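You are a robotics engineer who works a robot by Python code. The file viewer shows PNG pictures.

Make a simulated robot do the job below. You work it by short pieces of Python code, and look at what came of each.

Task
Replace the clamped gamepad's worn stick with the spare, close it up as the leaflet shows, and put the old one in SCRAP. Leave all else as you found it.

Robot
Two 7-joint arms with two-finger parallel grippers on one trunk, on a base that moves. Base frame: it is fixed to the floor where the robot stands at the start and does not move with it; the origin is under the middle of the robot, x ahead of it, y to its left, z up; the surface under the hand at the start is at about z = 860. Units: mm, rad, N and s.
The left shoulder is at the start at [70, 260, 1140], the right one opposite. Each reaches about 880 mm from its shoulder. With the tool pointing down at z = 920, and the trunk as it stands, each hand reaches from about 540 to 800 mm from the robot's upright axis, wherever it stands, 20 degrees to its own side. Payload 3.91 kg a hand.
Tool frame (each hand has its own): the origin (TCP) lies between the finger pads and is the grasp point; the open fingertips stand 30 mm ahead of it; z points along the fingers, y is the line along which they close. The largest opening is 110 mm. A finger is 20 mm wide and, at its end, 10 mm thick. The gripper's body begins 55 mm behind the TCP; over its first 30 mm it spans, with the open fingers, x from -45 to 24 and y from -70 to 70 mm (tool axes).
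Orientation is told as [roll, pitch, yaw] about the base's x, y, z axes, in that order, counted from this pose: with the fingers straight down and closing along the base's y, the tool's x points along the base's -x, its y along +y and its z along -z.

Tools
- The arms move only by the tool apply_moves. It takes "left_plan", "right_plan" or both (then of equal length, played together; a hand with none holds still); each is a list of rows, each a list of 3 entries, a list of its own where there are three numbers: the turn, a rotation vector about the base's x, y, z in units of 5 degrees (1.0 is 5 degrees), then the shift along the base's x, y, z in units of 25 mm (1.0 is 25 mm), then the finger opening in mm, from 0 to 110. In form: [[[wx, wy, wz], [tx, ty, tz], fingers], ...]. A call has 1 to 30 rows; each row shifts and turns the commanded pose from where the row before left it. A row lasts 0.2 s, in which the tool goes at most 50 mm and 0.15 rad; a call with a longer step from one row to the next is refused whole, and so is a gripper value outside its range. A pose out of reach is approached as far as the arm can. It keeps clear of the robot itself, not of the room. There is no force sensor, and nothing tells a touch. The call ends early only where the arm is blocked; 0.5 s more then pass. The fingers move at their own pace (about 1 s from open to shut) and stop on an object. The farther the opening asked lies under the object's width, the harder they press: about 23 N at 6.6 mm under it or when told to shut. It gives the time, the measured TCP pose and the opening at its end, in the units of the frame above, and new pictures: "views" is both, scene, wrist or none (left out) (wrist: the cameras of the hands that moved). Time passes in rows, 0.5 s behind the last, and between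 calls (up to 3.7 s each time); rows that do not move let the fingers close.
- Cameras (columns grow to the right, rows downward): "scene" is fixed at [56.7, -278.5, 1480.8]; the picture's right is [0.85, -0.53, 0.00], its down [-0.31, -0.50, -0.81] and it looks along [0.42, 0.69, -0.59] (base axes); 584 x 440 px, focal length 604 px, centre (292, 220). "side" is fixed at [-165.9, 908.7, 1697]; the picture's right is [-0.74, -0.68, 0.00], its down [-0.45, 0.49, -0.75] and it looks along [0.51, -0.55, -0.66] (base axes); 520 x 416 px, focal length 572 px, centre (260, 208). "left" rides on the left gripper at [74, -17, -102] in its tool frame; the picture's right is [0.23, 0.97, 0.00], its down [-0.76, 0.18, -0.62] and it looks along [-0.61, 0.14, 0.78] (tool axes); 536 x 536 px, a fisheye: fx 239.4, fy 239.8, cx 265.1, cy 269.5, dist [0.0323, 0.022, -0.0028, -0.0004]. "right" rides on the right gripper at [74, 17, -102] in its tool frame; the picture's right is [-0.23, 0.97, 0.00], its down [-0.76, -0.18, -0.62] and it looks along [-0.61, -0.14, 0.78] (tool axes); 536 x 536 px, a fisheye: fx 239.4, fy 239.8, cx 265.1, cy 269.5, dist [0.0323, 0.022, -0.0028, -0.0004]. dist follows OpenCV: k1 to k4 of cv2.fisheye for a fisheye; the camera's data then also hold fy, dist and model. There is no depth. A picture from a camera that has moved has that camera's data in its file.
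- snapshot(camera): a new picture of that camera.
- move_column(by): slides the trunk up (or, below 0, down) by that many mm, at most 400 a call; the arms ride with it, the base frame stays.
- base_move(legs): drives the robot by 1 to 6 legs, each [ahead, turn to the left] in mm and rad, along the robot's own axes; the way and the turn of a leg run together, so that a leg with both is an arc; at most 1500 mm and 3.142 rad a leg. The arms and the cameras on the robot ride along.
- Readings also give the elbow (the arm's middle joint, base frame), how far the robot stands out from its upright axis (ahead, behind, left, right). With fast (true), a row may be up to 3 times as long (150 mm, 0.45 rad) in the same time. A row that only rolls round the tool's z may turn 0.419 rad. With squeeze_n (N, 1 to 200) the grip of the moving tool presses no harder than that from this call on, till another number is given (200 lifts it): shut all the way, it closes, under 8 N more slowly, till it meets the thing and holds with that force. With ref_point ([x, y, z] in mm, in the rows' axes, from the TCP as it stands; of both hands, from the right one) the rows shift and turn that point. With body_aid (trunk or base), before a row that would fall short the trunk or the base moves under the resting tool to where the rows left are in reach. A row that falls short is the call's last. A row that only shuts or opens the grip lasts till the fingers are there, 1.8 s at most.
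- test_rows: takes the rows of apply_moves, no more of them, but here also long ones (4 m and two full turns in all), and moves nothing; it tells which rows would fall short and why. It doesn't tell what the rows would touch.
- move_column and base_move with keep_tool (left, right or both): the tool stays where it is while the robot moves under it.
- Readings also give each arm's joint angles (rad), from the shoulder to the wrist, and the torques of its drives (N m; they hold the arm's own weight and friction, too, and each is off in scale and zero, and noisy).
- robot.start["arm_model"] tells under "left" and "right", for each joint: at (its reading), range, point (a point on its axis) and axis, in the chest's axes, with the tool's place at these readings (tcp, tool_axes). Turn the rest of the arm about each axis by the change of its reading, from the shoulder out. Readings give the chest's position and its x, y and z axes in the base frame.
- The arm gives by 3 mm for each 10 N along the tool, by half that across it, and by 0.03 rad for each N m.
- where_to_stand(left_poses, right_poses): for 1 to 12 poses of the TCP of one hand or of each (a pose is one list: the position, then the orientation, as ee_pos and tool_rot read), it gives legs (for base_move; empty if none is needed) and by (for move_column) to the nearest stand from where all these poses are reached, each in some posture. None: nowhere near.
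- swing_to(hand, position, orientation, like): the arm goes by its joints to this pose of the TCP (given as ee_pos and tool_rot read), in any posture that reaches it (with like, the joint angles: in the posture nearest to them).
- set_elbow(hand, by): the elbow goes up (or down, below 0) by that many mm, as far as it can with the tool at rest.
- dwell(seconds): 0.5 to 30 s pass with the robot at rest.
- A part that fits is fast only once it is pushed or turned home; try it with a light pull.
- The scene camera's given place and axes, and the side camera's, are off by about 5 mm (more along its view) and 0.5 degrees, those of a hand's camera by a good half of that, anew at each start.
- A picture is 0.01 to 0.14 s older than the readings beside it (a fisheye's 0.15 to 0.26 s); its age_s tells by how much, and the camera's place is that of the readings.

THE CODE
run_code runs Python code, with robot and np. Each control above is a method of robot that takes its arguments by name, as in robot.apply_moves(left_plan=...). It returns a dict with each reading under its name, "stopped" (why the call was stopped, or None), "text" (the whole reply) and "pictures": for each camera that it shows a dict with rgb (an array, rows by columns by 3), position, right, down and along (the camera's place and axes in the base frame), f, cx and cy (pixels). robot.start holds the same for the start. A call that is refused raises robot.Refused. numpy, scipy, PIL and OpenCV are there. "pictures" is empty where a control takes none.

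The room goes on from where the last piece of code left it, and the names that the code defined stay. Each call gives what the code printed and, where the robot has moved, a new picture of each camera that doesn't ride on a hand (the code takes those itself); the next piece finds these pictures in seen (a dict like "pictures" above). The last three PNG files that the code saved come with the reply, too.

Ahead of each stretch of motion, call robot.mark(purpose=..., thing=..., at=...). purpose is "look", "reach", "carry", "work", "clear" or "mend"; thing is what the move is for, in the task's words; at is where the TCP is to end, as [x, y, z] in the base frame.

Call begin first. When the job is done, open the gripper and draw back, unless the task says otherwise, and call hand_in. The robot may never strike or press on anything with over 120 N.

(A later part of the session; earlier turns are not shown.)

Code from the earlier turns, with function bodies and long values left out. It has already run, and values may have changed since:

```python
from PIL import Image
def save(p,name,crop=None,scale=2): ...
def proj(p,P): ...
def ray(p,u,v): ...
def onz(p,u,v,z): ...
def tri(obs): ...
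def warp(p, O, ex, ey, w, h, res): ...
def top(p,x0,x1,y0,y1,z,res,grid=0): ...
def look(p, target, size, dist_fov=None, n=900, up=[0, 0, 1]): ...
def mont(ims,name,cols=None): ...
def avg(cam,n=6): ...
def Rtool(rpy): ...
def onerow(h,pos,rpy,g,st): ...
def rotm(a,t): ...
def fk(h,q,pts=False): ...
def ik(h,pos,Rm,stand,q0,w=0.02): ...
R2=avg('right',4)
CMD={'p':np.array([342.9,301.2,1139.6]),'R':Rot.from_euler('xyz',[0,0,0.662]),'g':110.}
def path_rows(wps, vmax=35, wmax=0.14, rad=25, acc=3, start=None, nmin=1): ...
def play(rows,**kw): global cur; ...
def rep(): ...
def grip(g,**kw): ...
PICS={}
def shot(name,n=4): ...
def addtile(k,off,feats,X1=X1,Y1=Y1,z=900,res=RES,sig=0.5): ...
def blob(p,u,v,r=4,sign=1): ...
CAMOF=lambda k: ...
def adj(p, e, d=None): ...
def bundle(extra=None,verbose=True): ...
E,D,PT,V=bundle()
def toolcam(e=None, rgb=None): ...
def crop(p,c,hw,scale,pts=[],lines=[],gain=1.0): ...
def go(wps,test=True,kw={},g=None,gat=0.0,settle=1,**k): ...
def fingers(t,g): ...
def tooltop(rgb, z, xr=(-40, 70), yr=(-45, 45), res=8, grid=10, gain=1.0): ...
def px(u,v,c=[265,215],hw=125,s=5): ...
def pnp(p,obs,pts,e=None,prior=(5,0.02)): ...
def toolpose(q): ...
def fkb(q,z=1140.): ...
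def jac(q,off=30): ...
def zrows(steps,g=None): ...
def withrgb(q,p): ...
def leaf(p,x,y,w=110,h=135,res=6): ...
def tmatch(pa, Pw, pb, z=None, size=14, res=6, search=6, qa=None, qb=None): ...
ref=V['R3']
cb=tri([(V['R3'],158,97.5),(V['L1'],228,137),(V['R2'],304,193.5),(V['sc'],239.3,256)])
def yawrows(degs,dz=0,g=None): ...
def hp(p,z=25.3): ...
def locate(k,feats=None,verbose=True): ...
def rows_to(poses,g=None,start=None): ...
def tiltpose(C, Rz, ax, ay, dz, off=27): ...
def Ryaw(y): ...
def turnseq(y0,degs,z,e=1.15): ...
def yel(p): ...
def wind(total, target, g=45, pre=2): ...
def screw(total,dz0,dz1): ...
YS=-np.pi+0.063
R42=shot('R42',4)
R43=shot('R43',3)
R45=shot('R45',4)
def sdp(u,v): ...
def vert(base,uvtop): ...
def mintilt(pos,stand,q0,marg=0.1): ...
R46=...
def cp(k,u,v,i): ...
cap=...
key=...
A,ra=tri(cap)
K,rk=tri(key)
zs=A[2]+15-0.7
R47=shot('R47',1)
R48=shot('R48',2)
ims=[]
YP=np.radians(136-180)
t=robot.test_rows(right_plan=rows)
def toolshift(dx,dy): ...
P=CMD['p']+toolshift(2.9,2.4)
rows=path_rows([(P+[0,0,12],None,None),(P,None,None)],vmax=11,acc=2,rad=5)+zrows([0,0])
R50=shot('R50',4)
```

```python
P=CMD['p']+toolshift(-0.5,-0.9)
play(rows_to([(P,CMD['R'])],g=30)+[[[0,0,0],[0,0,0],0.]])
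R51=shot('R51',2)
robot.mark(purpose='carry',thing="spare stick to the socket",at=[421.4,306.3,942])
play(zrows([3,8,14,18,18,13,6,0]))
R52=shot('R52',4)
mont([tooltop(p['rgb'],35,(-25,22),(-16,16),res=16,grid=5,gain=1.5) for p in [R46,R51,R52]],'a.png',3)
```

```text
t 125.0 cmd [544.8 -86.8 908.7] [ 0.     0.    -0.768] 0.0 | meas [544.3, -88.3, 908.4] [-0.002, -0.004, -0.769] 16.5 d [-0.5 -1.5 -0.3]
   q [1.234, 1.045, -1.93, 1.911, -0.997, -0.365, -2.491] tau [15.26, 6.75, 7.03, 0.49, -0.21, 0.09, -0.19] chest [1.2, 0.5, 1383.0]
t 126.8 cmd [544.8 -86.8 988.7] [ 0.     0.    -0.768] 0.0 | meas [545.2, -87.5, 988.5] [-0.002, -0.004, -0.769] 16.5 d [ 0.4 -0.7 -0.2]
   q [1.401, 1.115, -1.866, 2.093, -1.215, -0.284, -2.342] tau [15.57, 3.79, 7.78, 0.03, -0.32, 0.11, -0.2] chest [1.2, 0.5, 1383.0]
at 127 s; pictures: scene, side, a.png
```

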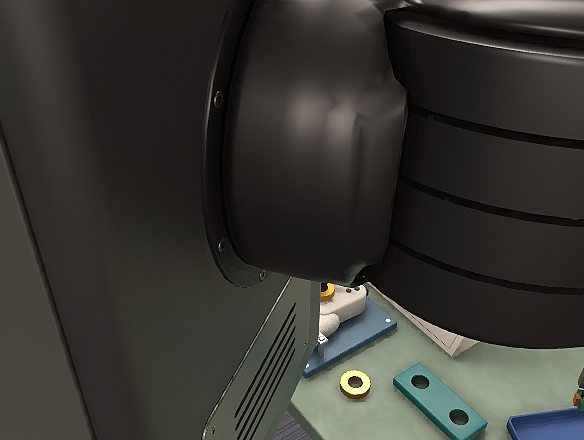

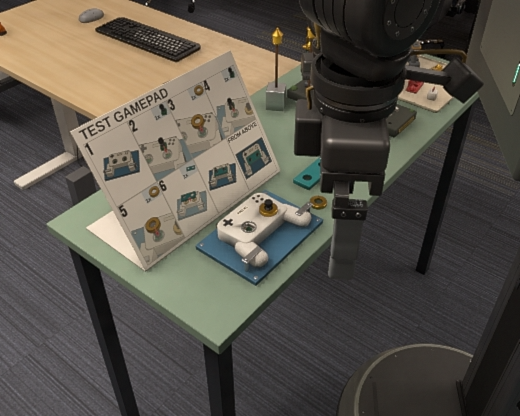

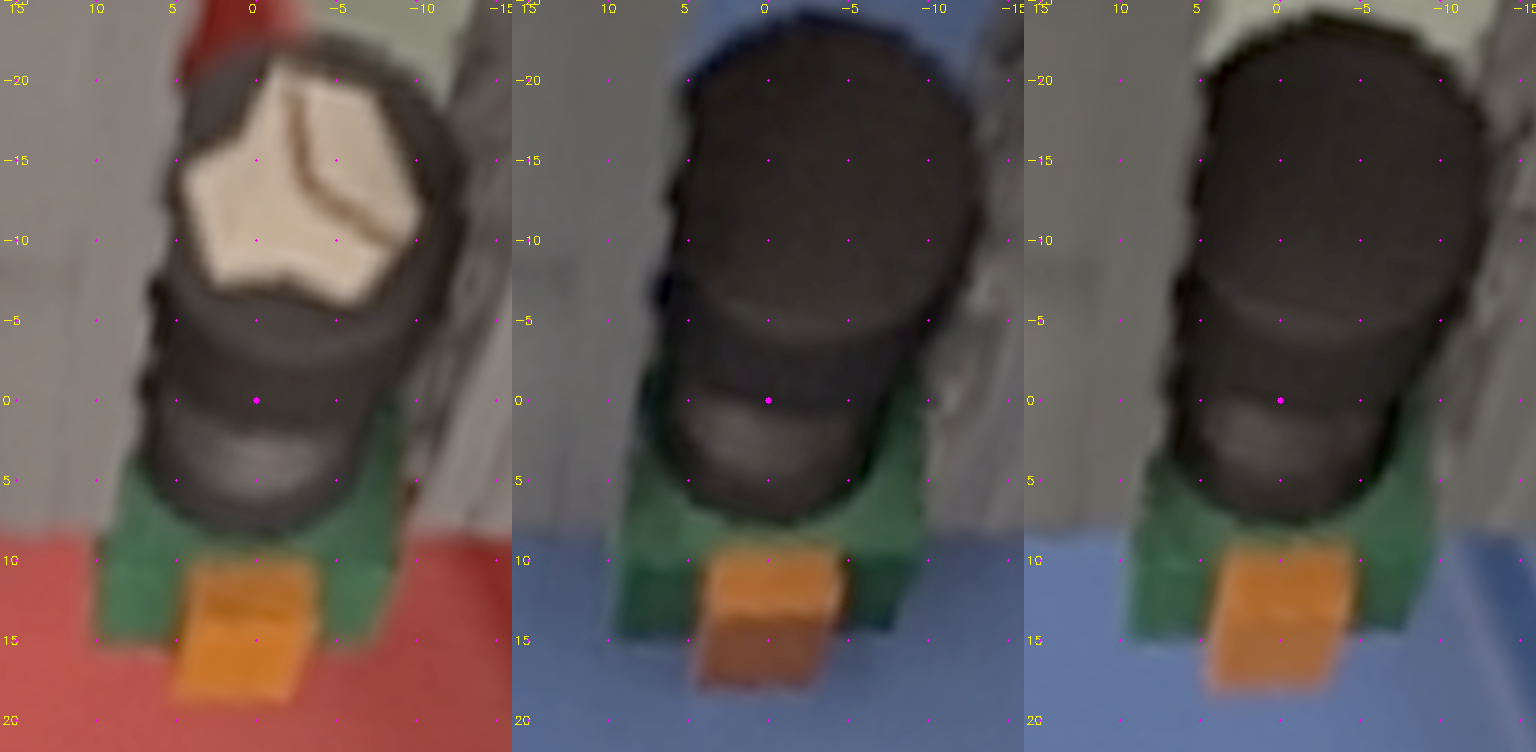

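```python
YI=YS-np.radians(2.1)
rows=path_rows([([470,80,992],[0,0,-1.8],None),([421.4,306.3,975],[0,0,YI],None)],vmax=40,rad=100)
t=robot.test_rows(right_plan=rows);print(len(rows),t['text'])
zs=CMD['p'][2]+np.cumsum([r_[1][2]*25 for r_ in rows]);ys=CMD['p'][1]+np.cumsum([r_[1][1]*25 for r_ in rows]);print(np.c_[ys,zs].round().T)
rows=path_rows([([470,80,992],[0,0,-1.8],None),([421.4,306.3,988],[0,0,YI],None)],vmax=40,rad=100)
if 'every row' in t['text']:
    play(rows)
    cur=robot.move_column(by=-240,keep_tool='right');print(cur['stopped']);rep()
    R53=shot('R53',4)
    ims=[]
    for p in [R45,R53]:
        t=toolcam(E['right'],p['rgb']);ims.append(crop(t,[265,195],70,5,gain=1.4))
    mont(ims,'a.png')
```

```text
19 every row is in reach
[[-79. -64. -42. -20.   3.  25.  48.  71.  94. 117. 140. 164. 188. 211. 235. 259. 283. 298. 306.]
 [989. 989. 990. 990. 990. 991. 991. 990. 989. 988. 987. 986. 984. 982. 980. 979. 977. 976. 975.]]
t 131.0 cmd [421.4 306.3 988. ] [ 0.     0.    -3.115] 0.0 | meas [419.7, 304.5, 987.7] [-0.005, 0.002, -3.113] 16.5 d [-1.7 -1.8 -0.3]
   q [1.459, -0.009, -1.876, 1.333, -1.248, -0.044, 0.414] tau [24.07, 1.32, 8.31, -0.9, -0.12, -0.1, -0.11] chest [0.3, 0.5, 1381.2]
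None
t 135.1 cmd [421.4 306.3 988. ] [ 0.     0.    -3.115] 0.0 | meas [420.2, 304.7, 987.7] [0.004, -0.001, -3.11] 16.5 d [-1.2 -1.6 -0.3]
   q [1.913, 0.024, -1.719, 1.489, -1.464, 0.353, 0.515] tau [23.35, 4.38, 8.09, -3.13, -0.12, -0.09, -0.13] chest [0.4, -0.5, 1141.3]
at 135 s; pictures: scene, side, a.png
```

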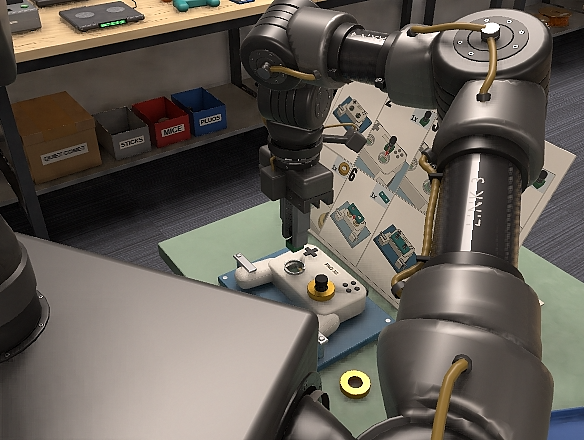

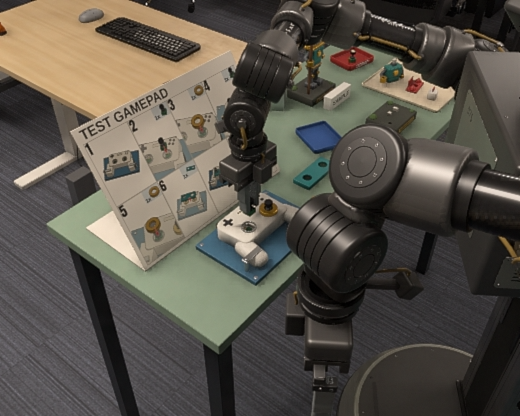

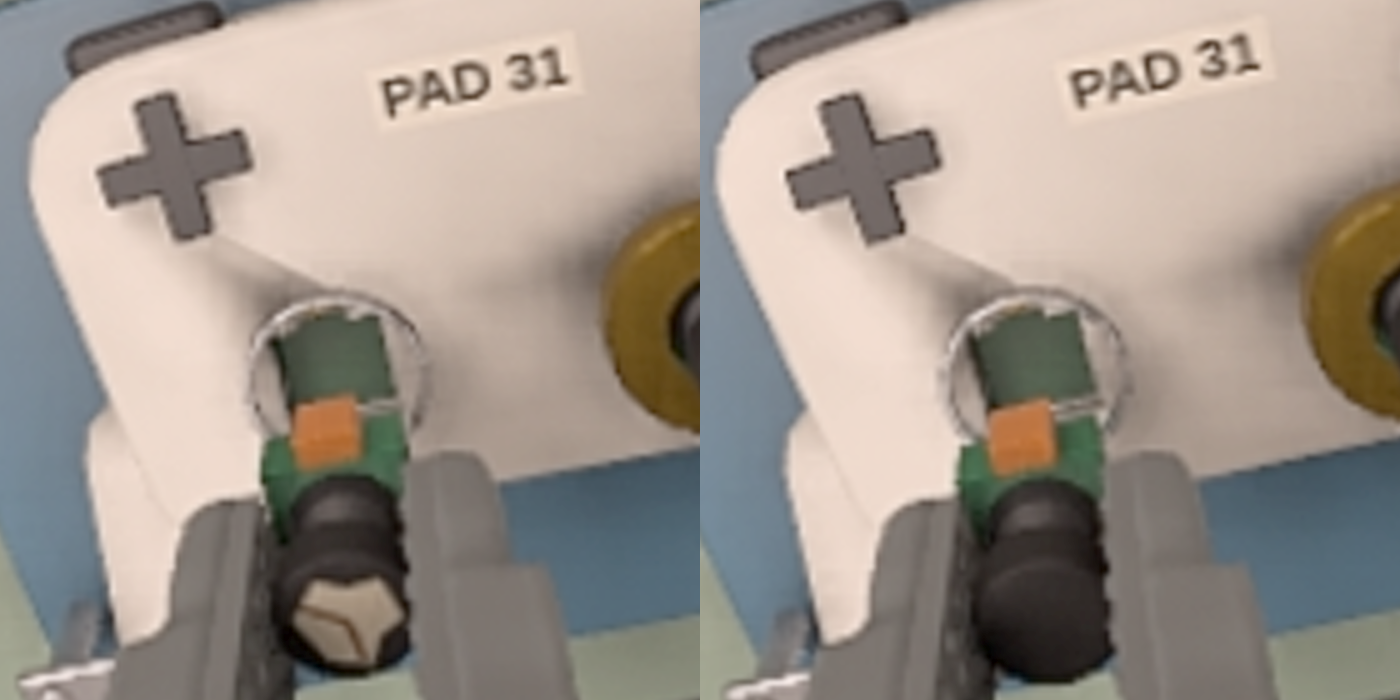

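```python
F2={'dp':(PT['dp'],13),'lab':(np.array([464.5,280,901.]),8),'lab2':(np.array([465.5,270,901.]),6),'sFL':(PT['sFL'],6),'b3':(PT['b3'],5),'b4':(PT['b4'],5),'sFR':(PT['sFR'],6),'bolt':(cb[0],6)}
def loc2(k,refq,feats=F2,thr=0.8,pr=0.004):
    p=PICS[k];q=adj(p,E['right']);o={};pts={}
    for f,(P,sz) in feats.items():
        a=proj(q,P);b=proj(refq,P)
        if not(all(np.hypot(*(w-[265,269]))<270 and w[1]<305 for w in (a,b))): continue
        uv,mx=tmatch(refq,P,p,size=sz,qb=q)
        if mx>thr: o[f]=uv;pts[f]=P
    print(k,list(o),end='');q=pnp(p,o,pts,prior=(5,pr));tp=toolpose(q)
    Rt=Rtool(tp[1]);tip=tp[0]+Rt[:,2]*40
    print('    cmd',p['cmd']['p'],'pnp',tp[0].round(2),tp[1],'at40',tip.round(2));return q
Q45=loc2('R45',withrgb(V['R2'],R2),thr=0.7)
Q45=loc2('R45',ref,thr=0.7)
for k in ['R42','R43','R44','R45','R53']: loc2(k,Q45)
```

```text
R45 ['dp', 'lab', 'sFL', 'b3', 'b4', 'sFR'] d [-0.3  0.1 -1.5] [-3.7 -2.  -2.3] res [-0.2  0.2 -0.1  0.4  0.2 -0.4  0.  -0.4  0.1  0.2 -0.1 -0.1]
    cmd [421.4 306.3 990. ] pnp [420.73 304.52 989.55] [ 0.004  0.006 -3.079] at40 [420.97 304.37 949.55]
R45 ['dp', 'lab', 'lab2', 'sFL', 'b3', 'b4'] d [-0.4  0.2 -1.8] [-2.7 -1.2 -2.3] res [ 0.   0.1 -0.1  0.2 -0.2  0.1  0.1 -0.3  0.1 -0.2  0.1 -0.1]
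    cmd [421.4 306.3 990. ] pnp [420.51 304.81 989.24] [ 0.003  0.005 -3.079] at40 [420.71 304.7  949.24]
R42 ['dp', 'lab', 'lab2', 'sFL', 'b3', 'b4'] d [ 1.4  0.3 -0.8] [-2.6 -0.1 -0.3] res [-0.2  0.  -0.   0.1  0.1  0.1  0.1 -0.1 -0.  -0.1  0.1 -0.1]
    cmd [420.9 306.9 942. ] pnp [419.82 307.08 940.16] [ 0.003  0.001 -3.08 ] at40 [419.88 306.97 900.16]
R43 ['dp', 'lab', 'lab2', 'sFL', 'b3', 'b4', 'sFR', 'bolt'] d [-0.5  0.4 -1.7] [-2.3 -0.7 -1.6] res [-0.2  0.  -0.   0.1  0.1  0.1  0.1 -0.1  0.  -0.1  0.1 -0.  -0.1  0.   0.  -0.1]
    cmd [421.4 306.3 942. ] pnp [420.56 306.58 940.91] [ 0.002  0.004 -3.08 ] at40 [420.74 306.5  900.91]
R44 ['dp', 'lab', 'lab2', 'sFL', 'b3', 'b4', 'sFR', 'bolt'] d [ 0.6 -0.  -1.2] [-0.3 -0.8  0.1] res [-0.2  0.  -0.   0.1  0.   0.1  0.1 -0.1  0.1 -0.1  0.1  0.  -0.1 -0.1  0.  -0. ]
    cmd [421.4 306.3 950. ] pnp [420.96 306.87 949.26] [ 0.002  0.004 -3.079] at40 [421.13 306.8  909.26]
R45 ['dp', 'lab', 'lab2', 'sFL', 'b3', 'b4', 'sFR', 'bolt'] d [-0.4  0.1 -1.8] [-1.9 -0.8 -2.2] res [-0.  -0.  -0.   0.  -0.   0.   0.  -0.  -0.   0.  -0.   0.   0.1  0.  -0.  -0. ]
    cmd [421.4 306.3 990. ] pnp [420.53 304.71 989.27] [ 0.002  0.005 -3.079] at40 [420.72 304.63 949.27]
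R53 ['dp', 'lab', 'lab2', 'sFL', 'b3', 'b4', 'sFR', 'bolt'] d [-0.5  0.5 -1.2] [-1.  -0.   0.5] res [-0.  -0.  -0.  -0.  -0.   0.  -0.   0.1 -0.  -0.   0.   0.   0.1  0.1  0.1 -0. ]
    cmd [421.4 306.3 988. ] pnp [419.21 305.09 986.49] [ 0.006  0.003 -3.111] at40 [419.35 304.86 946.49]
at 135 s; pictures: none, as the robot has not moved
```

```python
Q43=loc2('R43',Q45)
rows=path_rows([([422.8,307.2,957.5],[0,0,YI-0.003],None)],vmax=10,acc=2)+zrows([0,0])
play(rows)
R54=shot('R54',3);loc2('R54',Q43)
t=toolcam(E['right'],R54['rgb']);Image.fromarray(crop(t,[265,210],50,8,gain=1.4)).save('a.png')
```

```text
R43 ['dp', 'lab', 'lab2', 'sFL', 'b3', 'b4', 'sFR', 'bolt'] d [-0.5  0.4 -1.7] [-2.3 -0.7 -1.6] res [-0.2  0.  -0.   0.1  0.1  0.1  0.1 -0.1  0.  -0.1  0.1 -0.  -0.1  0.   0.  -0.1]
    cmd [421.4 306.3 942. ] pnp [420.56 306.58 940.91] [ 0.002  0.004 -3.08 ] at40 [420.74 306.5  900.91]
t 136.6 cmd [422.8 307.2 957.5] [ 0.     0.    -3.118] 0.0 | meas [420.9, 305.2, 957.0] [0.002, -0.001, -3.117] 16.5 d [-1.9 -2.  -0.5]
   q [1.946, 0.012, -1.883, 1.536, -1.279, 0.387, 0.588] tau [23.54, 5.39, 8.17, -3.74, -0.27, -0.11, -0.17] chest [1.0, -0.1, 1139.7]
R54 ['dp', 'lab', 'lab2', 'sFL', 'b3', 'b4', 'sFR', 'bolt'] d [ 0.3 -0.1 -0.7] [-2.7 -0.2 -2.5] res [ 0.1 -0.  -0.1 -0.  -0.1 -0.1 -0.1  0.  -0.  -0.  -0.1 -0.   0.2  0.2  0.1 -0. ]
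    cmd [422.8 307.2 957.5] pnp [420.56 305.39 955.97] [ 0.005  0.003 -3.119] at40 [420.69 305.2  915.97]
at 137 s; pictures: scene, side, a.png
```

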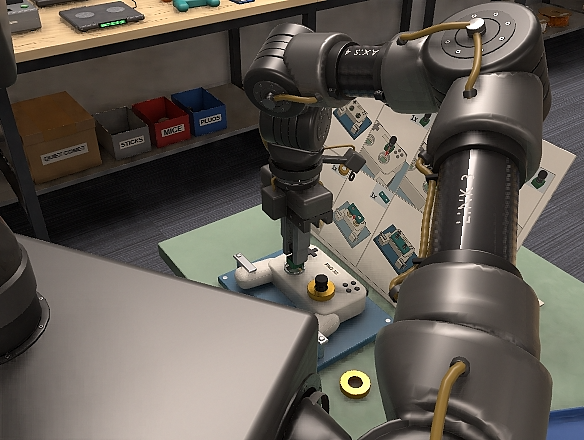

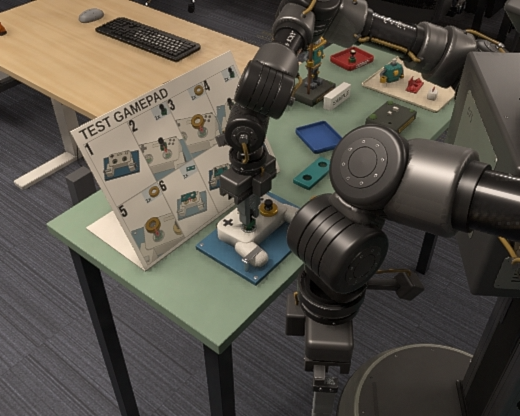

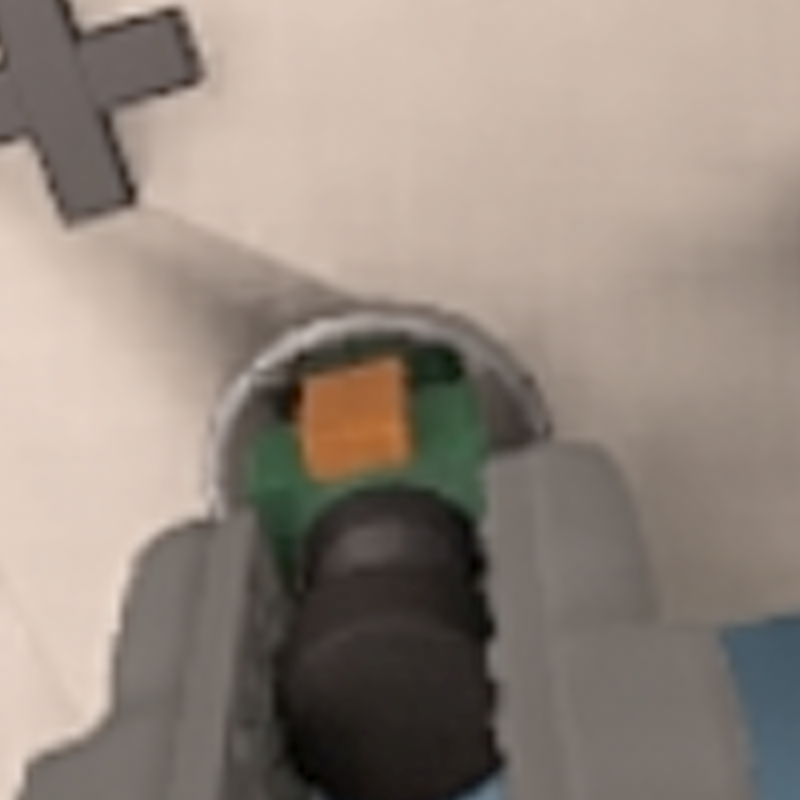

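```python
robot.mark(purpose='work',thing="spare stick: push it home",at=[421,306.5,940])
play([[[0,0,0],[0.25/25,1.3/25,-1/25],0.]]+zrows([-2,-3,-3,-3,-2.5,-1.5,0,0]))
R55=shot('R55',2);loc2('R55',Q43)
ims=[]
for p in [R43,R55]:
    t=toolcam(E['right'],p['rgb']);ims.append(crop(t,[265,225],45,8,gain=1.4))
mont(ims,'a.png')
```

```text
t 138.5 cmd [423.  308.5 941.5] [ 0.     0.    -3.118] 0.0 | meas [422.2, 306.7, 942.0] [0.003, -0.002, -3.117] 16.5 d [-0.8 -1.8  0.5]
   q [1.95, 0.0, -1.948, 1.543, -1.206, 0.393, 0.609] tau [24.55, 5.28, 7.29, -4.15, -0.52, -0.22, -0.15] chest [0.8, -0.1, 1139.3]
R55 ['dp', 'lab', 'lab2', 'sFL', 'b3', 'b4', 'bolt'] d [ 0.7  0.4 -1.2] [-1.1 -0.4 -1.1] res [ 0.   0.1 -0.1  0.  -0.  -0.   0.  -0.1  0.   0.   0.  -0.  -0.  -0. ]
    cmd [423.05 308.5  941.5 ] pnp [420.93 306.52 940.6 ] [ 0.005  0.001 -3.119] at40 [421.   306.33 900.6 ]
at 139 s; pictures: scene, side, a.png
```

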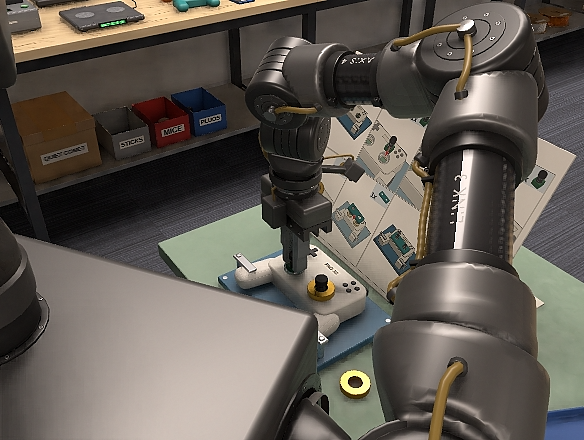

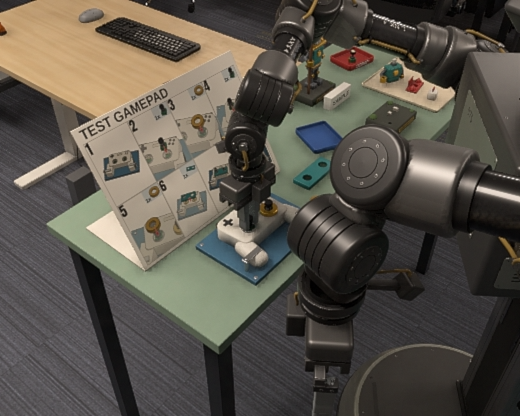

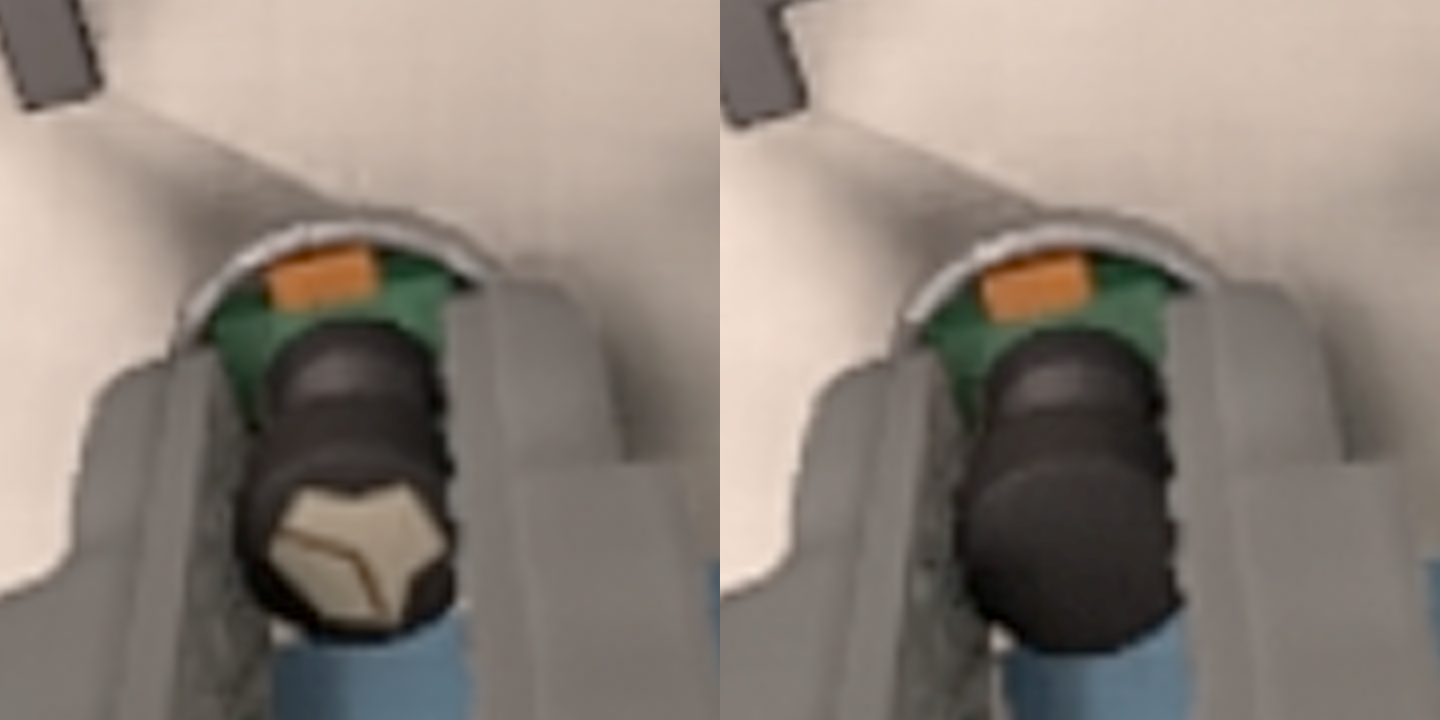

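```python
play(zrows([-2,-2,-1.5,-1,0,0]))
R56=shot('R56',2);loc2('R56',Q43)
ims=[]
for p in [R43,R56]:
    t=toolcam(E['right'],p['rgb']);ims.append(crop(t,[265,225],45,8,gain=1.4))
mont(ims,'a.png')
```

```text
t 139.8 cmd [423.  308.5 935. ] [ 0.     0.    -3.118] 0.0 | meas [421.4, 307.7, 941.1] [0.001, 0.003, -3.118] 16.5 d [-1.6 -0.8  6.1]
   q [1.946, 0.0, -1.95, 1.543, -1.204, 0.384, 0.611] tau [17.77, 3.29, 4.46, -2.46, -0.44, -0.16, -0.2] chest [-2.3, -1.1, 1139.6]
R56 ['dp', 'lab', 'lab2', 'sFL', 'b3', 'b4', 'sFR', 'bolt'] d [ 0.2 -0.1 -1.5] [ 0.3 -1.7 -0.8] res [ 0.   0.1 -0.   0.  -0.   0.  -0.1 -0.1 -0.  -0.   0.1  0.1 -0.1 -0.   0.1 -0. ]
    cmd [423.05 308.5  935.  ] pnp [420.69 306.39 939.3 ] [ 0.002  0.006 -3.12 ] at40 [420.92 306.33 899.31]
at 140 s; pictures: scene, side, a.png
```

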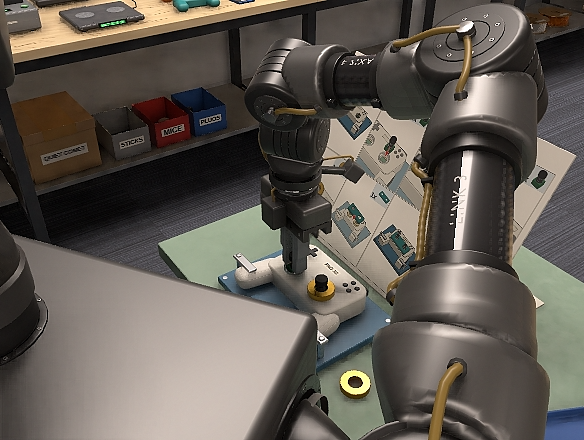

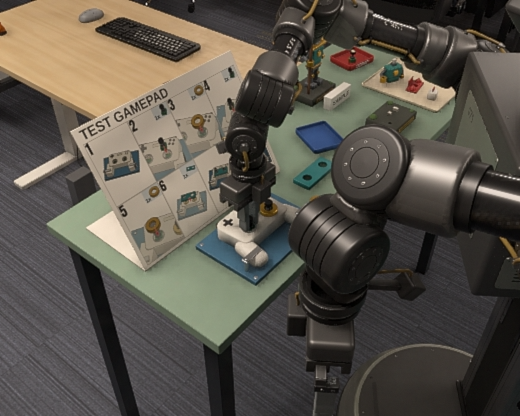

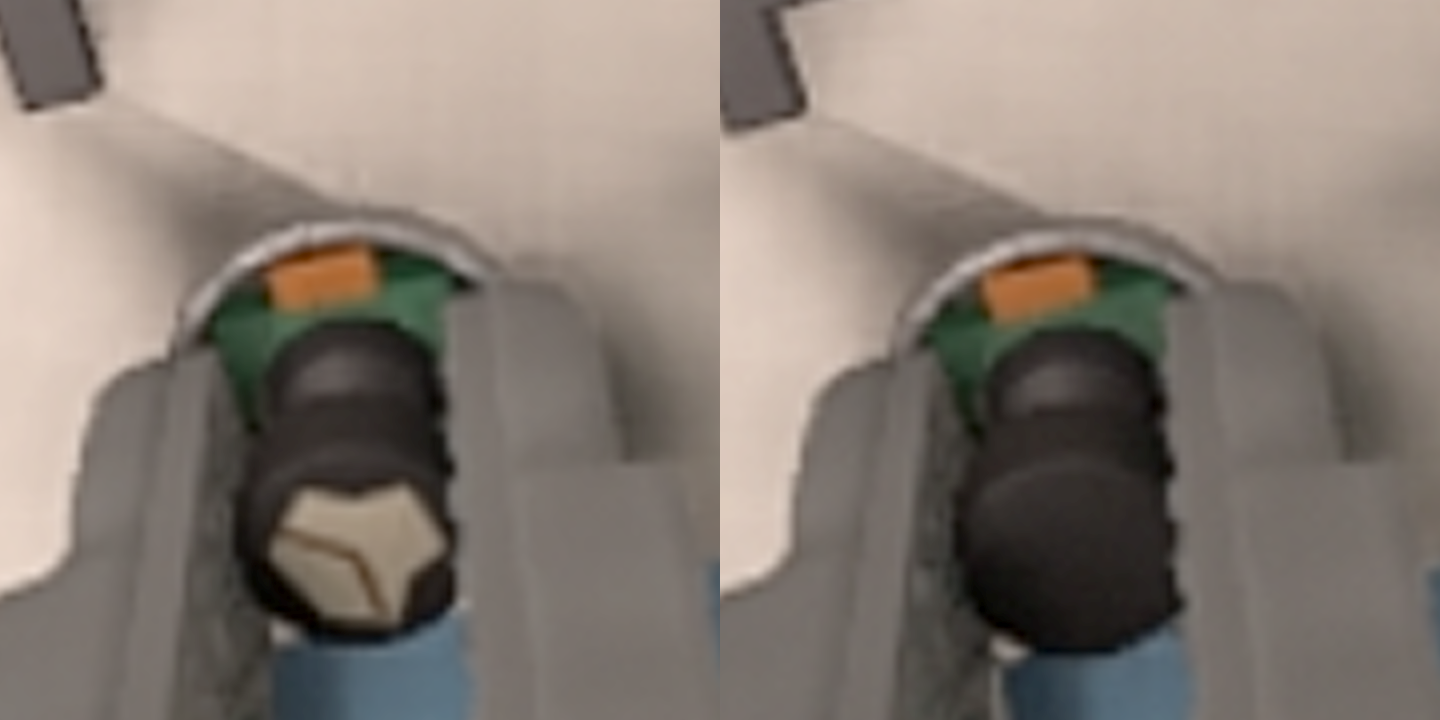

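```python
robot.mark(purpose='work',thing="spare stick: light pull",at=[421,306.5,941])
play(zrows([3,2.5,1,0.5,0,0]))
R57=shot('R57',2);loc2('R57',Q43)
ims=[]
for p in [R56,R57]:
    t=toolcam(E['right'],p['rgb']);ims.append(crop(t,[265,225],45,8,gain=1.4))
mont(ims,'a.png')
```

```text
t 141.1 cmd [423.  308.5 942. ] [ 0.     0.    -3.118] 0.0 | meas [421.9, 308.0, 941.6] [0.003, -0.003, -3.116] 16.5 d [-1.1 -0.5 -0.4]
   q [1.948, 0.0, -1.946, 1.541, -1.208, 0.391, 0.607] tau [25.13, 5.14, 7.23, -4.36, -0.68, -0.46, -0.23] chest [-0.3, 1.7, 1140.5]
R57 ['dp', 'lab', 'lab2', 'sFL', 'b3', 'b4', 'bolt'] d [ 0.5 -0.3 -0.6] [-2.9 -0.9 -0.2] res [-0.   0.  -0.1  0.  -0.1 -0.   0.1 -0.   0.   0.   0.1  0.   0.  -0.1]
    cmd [423.05 308.5  942.  ] pnp [420.91 306.82 939.94] [ 0.004  0.001 -3.119] at40 [420.98 306.65 899.94]
at 141 s; pictures: scene, side, a.png
```

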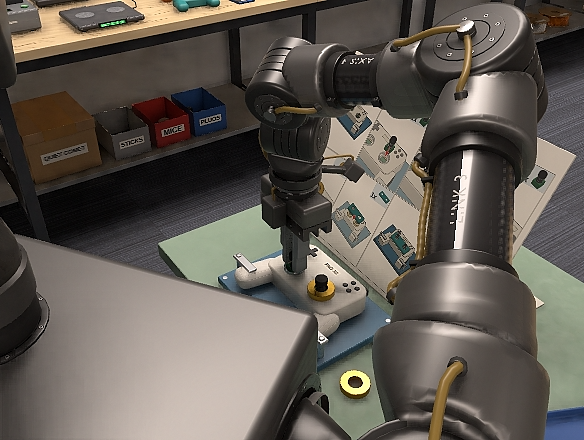

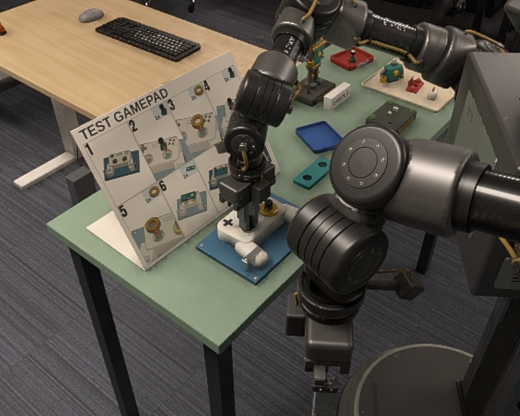

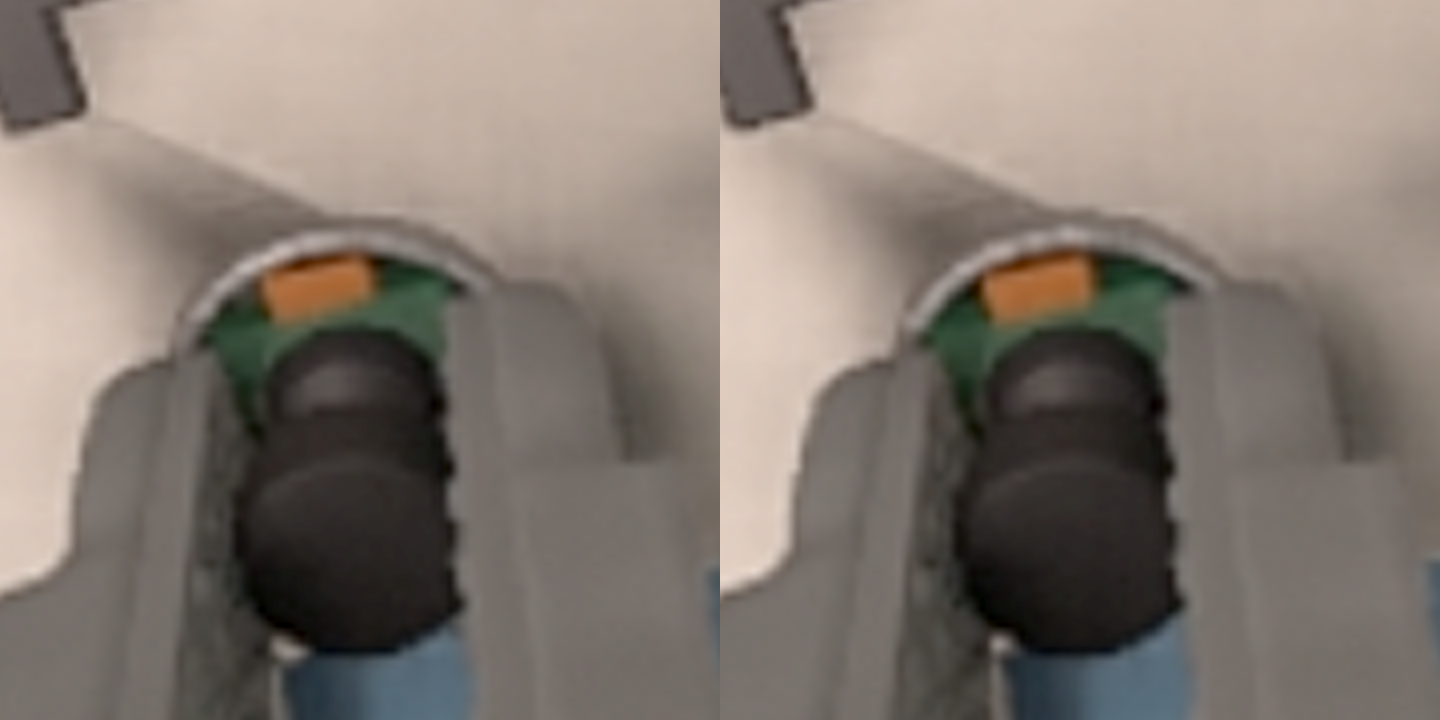

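```python
play(zrows([0.7,0,0]))
R58=shot('R58',2);loc2('R58',Q43)
```

```text
t 141.8 cmd [423.  308.5 942.7] [ 0.     0.    -3.118] 0.0 | meas [422.0, 308.0, 941.7] [0.003, -0.003, -3.116] 16.5 d [-1.  -0.5 -1. ]
   q [1.948, 0.0, -1.946, 1.539, -1.208, 0.391, 0.607] tau [24.23, 5.68, 7.68, -3.86, -0.59, -0.44, -0.15] chest [-0.3, 1.7, 1140.5]
R58 ['dp', 'lab', 'lab2', 'sFL', 'b3', 'b4', 'sFR', 'bolt'] d [ 0.6 -0.3 -0.4] [-3.4 -0.1 -0.6] res [ 0.   0.  -0.1  0.  -0.1 -0.   0.1  0.  -0.  -0.   0.1 -0.1  0.1  0.1 -0.  -0. ]
    cmd [423.05 308.5  942.7 ] pnp [421.02 306.83 940.32] [ 0.005  0.001 -3.12 ] at40 [421.06 306.64 900.32]
at 142 s; pictures: scene, side
```

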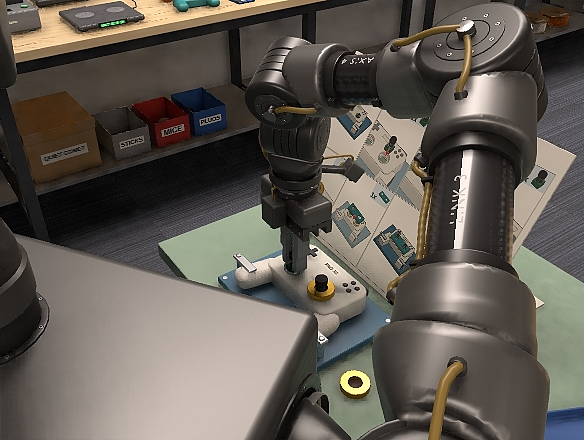

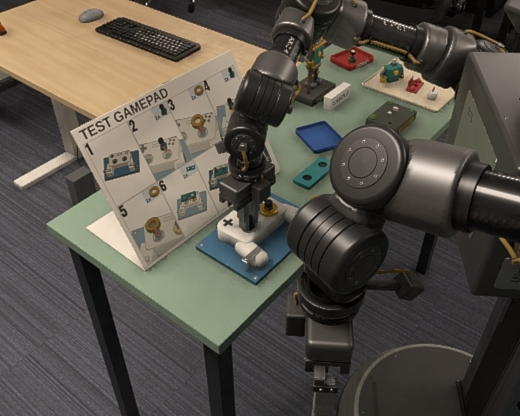

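```python
Q56=loc2('R56',Q43)
F3={k:F2[k] for k in ['dp','lab','lab2','sFL','b3','b4','bolt']}
F3['collar']=(np.array([434,306.5,905.5]),3)
for k in ['R55','R56','R57','R58']: loc2(k,Q56,F3,thr=0.6)
```

```text
R56 ['dp', 'lab', 'lab2', 'sFL', 'b3', 'b4', 'sFR', 'bolt'] d [ 0.2 -0.1 -1.5] [ 0.3 -1.7 -0.8] res [ 0.   0.1 -0.   0.  -0.   0.  -0.1 -0.1 -0.  -0.   0.1  0.1 -0.1 -0.   0.1 -0. ]
    cmd [423.05 308.5  935.  ] pnp [420.69 306.39 939.3 ] [ 0.002  0.006 -3.12 ] at40 [420.92 306.33 899.31]
R55 ['dp', 'lab', 'lab2', 'sFL', 'b3', 'b4', 'bolt', 'collar'] d [ 0.8  0.1 -1.4] [ 0.8  0.3 -1.1] res [-0.2  0.1 -0.1  0.1 -0.1  0.   0.   0.   0.1  0.1 -0.  -0.  -0.2  0.   0.4 -0.2]
    cmd [423.05 308.5  941.5 ] pnp [420.92 306.35 940.44] [ 0.003  0.001 -3.119] at40 [420.96 306.24 900.44]
R56 ['dp', 'lab', 'lab2', 'sFL', 'b3', 'b4', 'bolt', 'collar'] d [ 0.3 -0.  -1.6] [ 0.1 -1.  -0.7] res [ 0.  0.  0.  0. -0.  0. -0. -0.  0. -0. -0. -0.  0. -0. -0.  0.]
    cmd [423.05 308.5  935.  ] pnp [420.7  306.4  939.33] [ 0.002  0.005 -3.12 ] at40 [420.9  306.33 899.33]
R57 ['dp', 'lab', 'lab2', 'sFL', 'b3', 'b4', 'bolt', 'collar'] d [ 0.6 -0.8 -0.8] [-0.4  0.  -0.5] res [-0.2  0.  -0.2  0.1 -0.2  0.   0.1  0.   0.1  0.1  0.1 -0.  -0.2 -0.   0.6 -0.2]
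    cmd [423.05 308.5  942.  ] pnp [420.91 306.62 939.8 ] [ 0.002  0.001 -3.12 ] at40 [420.93 306.55 899.8 ]
R58 ['dp', 'lab', 'lab2', 'sFL', 'b3', 'b4', 'bolt', 'collar'] d [ 0.8 -0.8 -0.7] [-0.5  1.  -0.9] res [-0.2  0.1 -0.1  0.1 -0.1  0.   0.1  0.1  0.1  0.   0.1 -0.  -0.3 -0.   0.4 -0.2]
    cmd [423.05 308.5  942.7 ] pnp [421.03 306.63 940.19] [ 0.002 -0.    -3.12 ] at40 [421.03 306.55 900.19]
at 142 s; pictures: none, as the robot has not moved
```

```python
play(zrows([0.8,0.7,0,0]))
R59=shot('R59',3);loc2('R59',Q56,F3,thr=0.6)
ims=[]
for p in [R56,R59]:
    t=toolcam(E['right'],p['rgb']);ims.append(crop(t,[265,225],45,8,gain=1.4))
mont(ims,'a.png')
```

```text
t 142.7 cmd [423.  308.5 944.2] [ 0.     0.    -3.118] 0.0 | meas [421.6, 307.4, 943.1] [0.003, -0.001, -3.118] 16.5 d [-1.4 -1.1 -1.1]
   q [1.951, 0.0, -1.944, 1.541, -1.211, 0.393, 0.609] tau [24.61, 4.63, 7.32, -3.83, -0.37, -0.28, -0.2] chest [-0.1, 1.7, 1140.5]
R59 ['dp', 'lab', 'lab2', 'sFL', 'b3', 'b4', 'bolt', 'collar'] d [ 1.  -0.8 -2.8] [ 2.8 -0.5  0.9] res [-0.5  0.1 -0.3  0.1 -0.3  0.1 -0.1  0.   0.1  0.1  0.   0.1 -0.1  0.1  1.1 -0.5]
    cmd [423.05 308.5  944.2 ] pnp [420.91 306.22 940.96] [ 0.001  0.003 -3.119] at40 [421.05 306.18 900.96]
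at 143 s; pictures: scene, side, a.png
```

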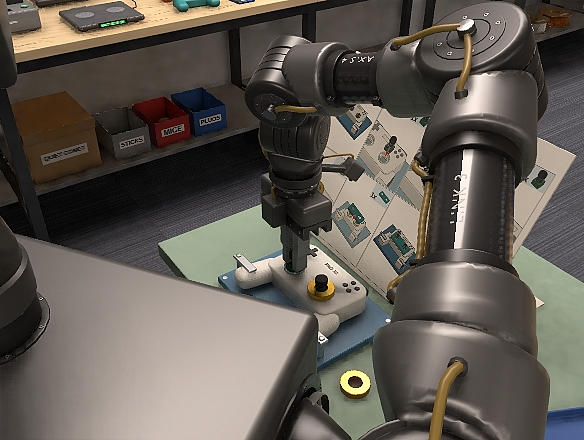

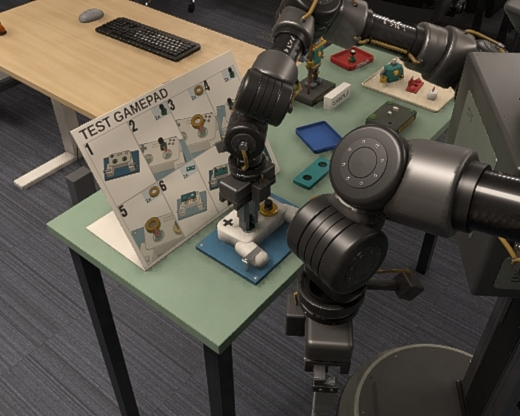

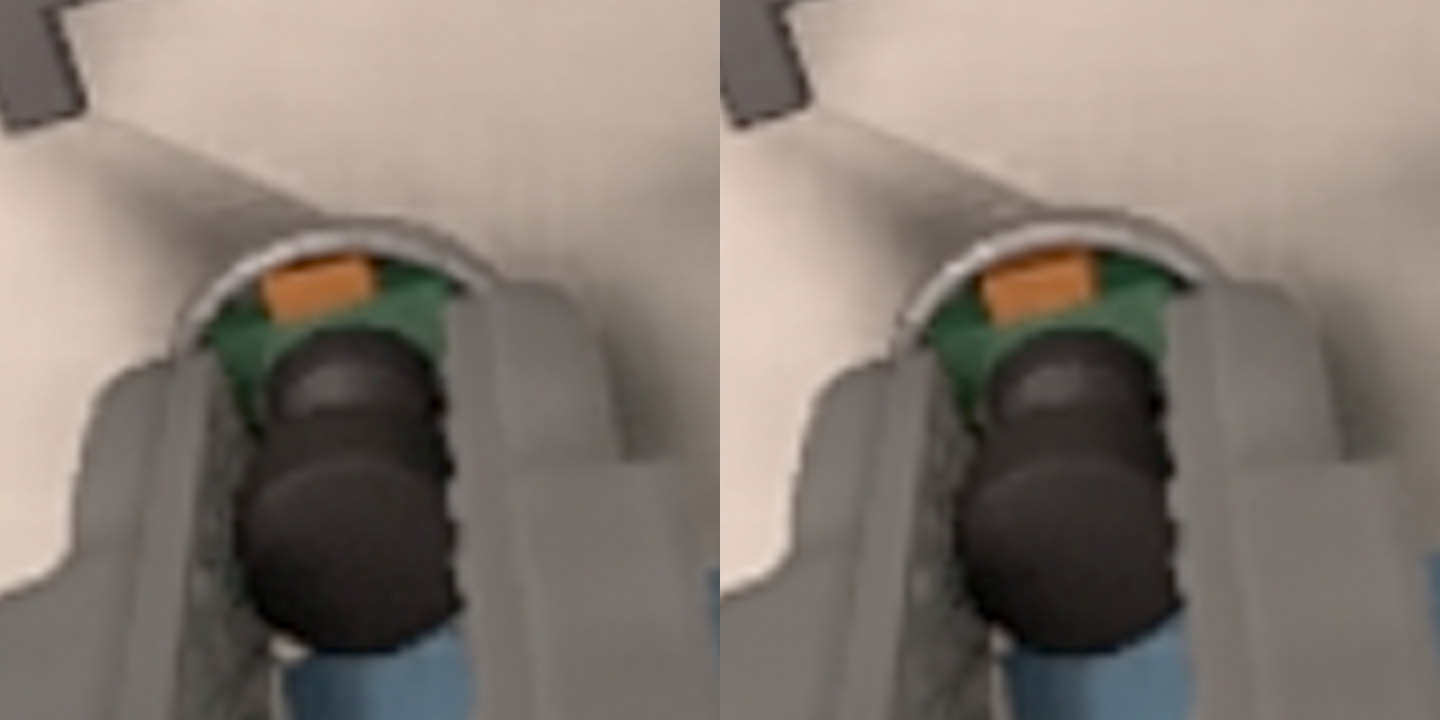

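```python
F3.pop('collar')
for k in ['R55','R57','R58','R59']: loc2(k,Q56,F3,thr=0.6)
robot.mark(purpose='work',thing="spare stick: lift clear and press home again",at=[421,306.5,939])
play(zrows([3,4,3])+[[[0,0,0],[-0.6/25,-0.2/25,1.5/25],0.]]+zrows([0,0]))
R60=shot('R60',2);loc2('R60',Q56,F3,thr=0.6)
```

```text
R55 ['dp', 'lab', 'lab2', 'sFL', 'b3', 'b4', 'bolt'] d [ 0.8  0.3 -1.3] [-0.6  0.4 -1. ] res [ 0.   0.1  0.   0.  -0.  -0.   0.1  0.   0.1  0.  -0.  -0.1 -0.1 -0. ]
    cmd [423.05 308.5  941.5 ] pnp [420.95 306.48 940.57] [ 0.004  0.001 -3.119] at40 [420.98 306.31 900.57]
R57 ['dp', 'lab', 'lab2', 'sFL', 'b3', 'b4', 'bolt'] d [ 0.7 -0.4 -0.7] [-2.1  0.3 -0.5] res [-0.   0.  -0.   0.  -0.  -0.   0.1  0.1  0.1  0.   0.  -0.1 -0.1 -0.1]
    cmd [423.05 308.5  942.  ] pnp [420.95 306.78 939.93] [ 0.003  0.    -3.12 ] at40 [420.96 306.65 899.93]
R58 ['dp', 'lab', 'lab2', 'sFL', 'b3', 'b4', 'bolt'] d [ 0.8 -0.5 -0.6] [-1.8  1.2 -0.8] res [-0.   0.  -0.   0.  -0.   0.   0.2  0.1  0.1 -0.   0.  -0.1 -0.2 -0. ]
    cmd [423.05 308.5  942.7 ] pnp [421.06 306.76 940.3 ] [ 0.003 -0.    -3.12 ] at40 [421.05 306.63 900.3 ]
R59 ['dp', 'lab', 'lab2', 'sFL', 'b3', 'b4', 'bolt'] d [ 1.1 -0.1 -2.5] [-0.5 -0.2  1.1] res [-0.1 -0.   0.   0.  -0.  -0.   0.  -0.   0.1  0.  -0.   0.   0.1  0. ]
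    cmd [423.05 308.5  944.2 ] pnp [420.98 306.55 941.25] [ 0.004  0.003 -3.119] at40 [421.1  306.37 901.25]
t 144.0 cmd [422.4 308.3 955.7] [ 0.     0.    -3.118] 0.0 | meas [420.8, 308.8, 955.2] [0.003, -0.001, -3.118] 16.5 d [-1.6  0.5 -0.5]
   q [1.97, -0.002, -1.936, 1.538, -1.223, 0.412, 0.606] tau [23.08, 3.94, 7.77, -3.7, -0.1, -0.05, -0.21] chest [0.0, 1.7, 1140.5]
R60 ['dp', 'lab', 'lab2', 'sFL', 'b3', 'b4', 'bolt'] d [ 0.7 -2.2 -1. ] [0.3 1.2 0.8] res [ 0.1 -0.1  0.  -0.  -0.  -0.   0.   0.2  0.1  0.  -0.  -0.  -0.1 -0. ]
    cmd [422.45 308.3  955.7 ] pnp [420.69 307.09 953.53] [ 0.004  0.003 -3.12 ] at40 [420.82 306.94 913.53]
at 144 s; pictures: scene, side
```

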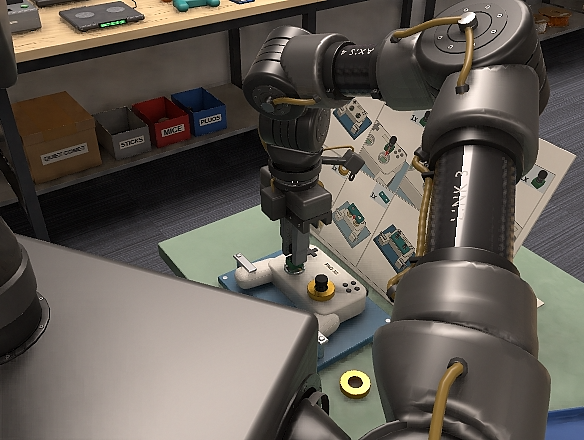

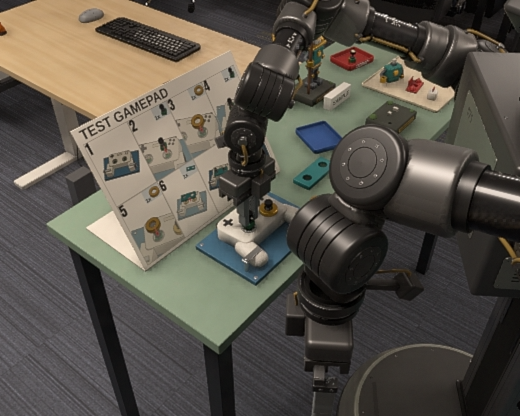

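```python
play([[[0,0,0],[0.05/25,-0.45/25,-2/25],0.]]+zrows([-3.5,-4,-3.5,-3,-2.5,-2,-1.7,-1,0,0]))
R61=shot('R61',3);loc2('R61',Q56,F3,thr=0.6)
ims=[]
for p in [R56,R61]:
    t=toolcam(E['right'],p['rgb']);ims.append(crop(t,[265,225],45,8,gain=1.4))
mont(ims,'a.png')
```

```text
t 146.3 cmd [422.5 307.8 932.5] [ 0.     0.    -3.118] 0.0 | meas [421.4, 307.0, 940.4] [-0.002, 0.003, -3.118] 16.5 d [-1.1 -0.8  7.9]
   q [1.941, 0.002, -1.941, 1.545, -1.211, 0.377, 0.611] tau [15.63, 3.11, 3.85, -1.63, -0.11, 0.02, -0.2] chest [-0.6, -0.4, 1139.3]
R61 ['dp', 'lab', 'lab2', 'sFL', 'b3', 'b4', 'bolt'] d [ 0.6 -0.7 -1. ] [-1.  -0.3 -0.2] res [-0.1 -0.   0.  -0.   0.  -0.   0.  -0.   0.1  0.1 -0.  -0.   0.  -0. ]
    cmd [422.5  307.85 932.5 ] pnp [419.85 306.26 938.75] [-0.     0.007 -3.119] at40 [420.14 306.29 898.75]
at 146 s; pictures: scene, side, a.png
```

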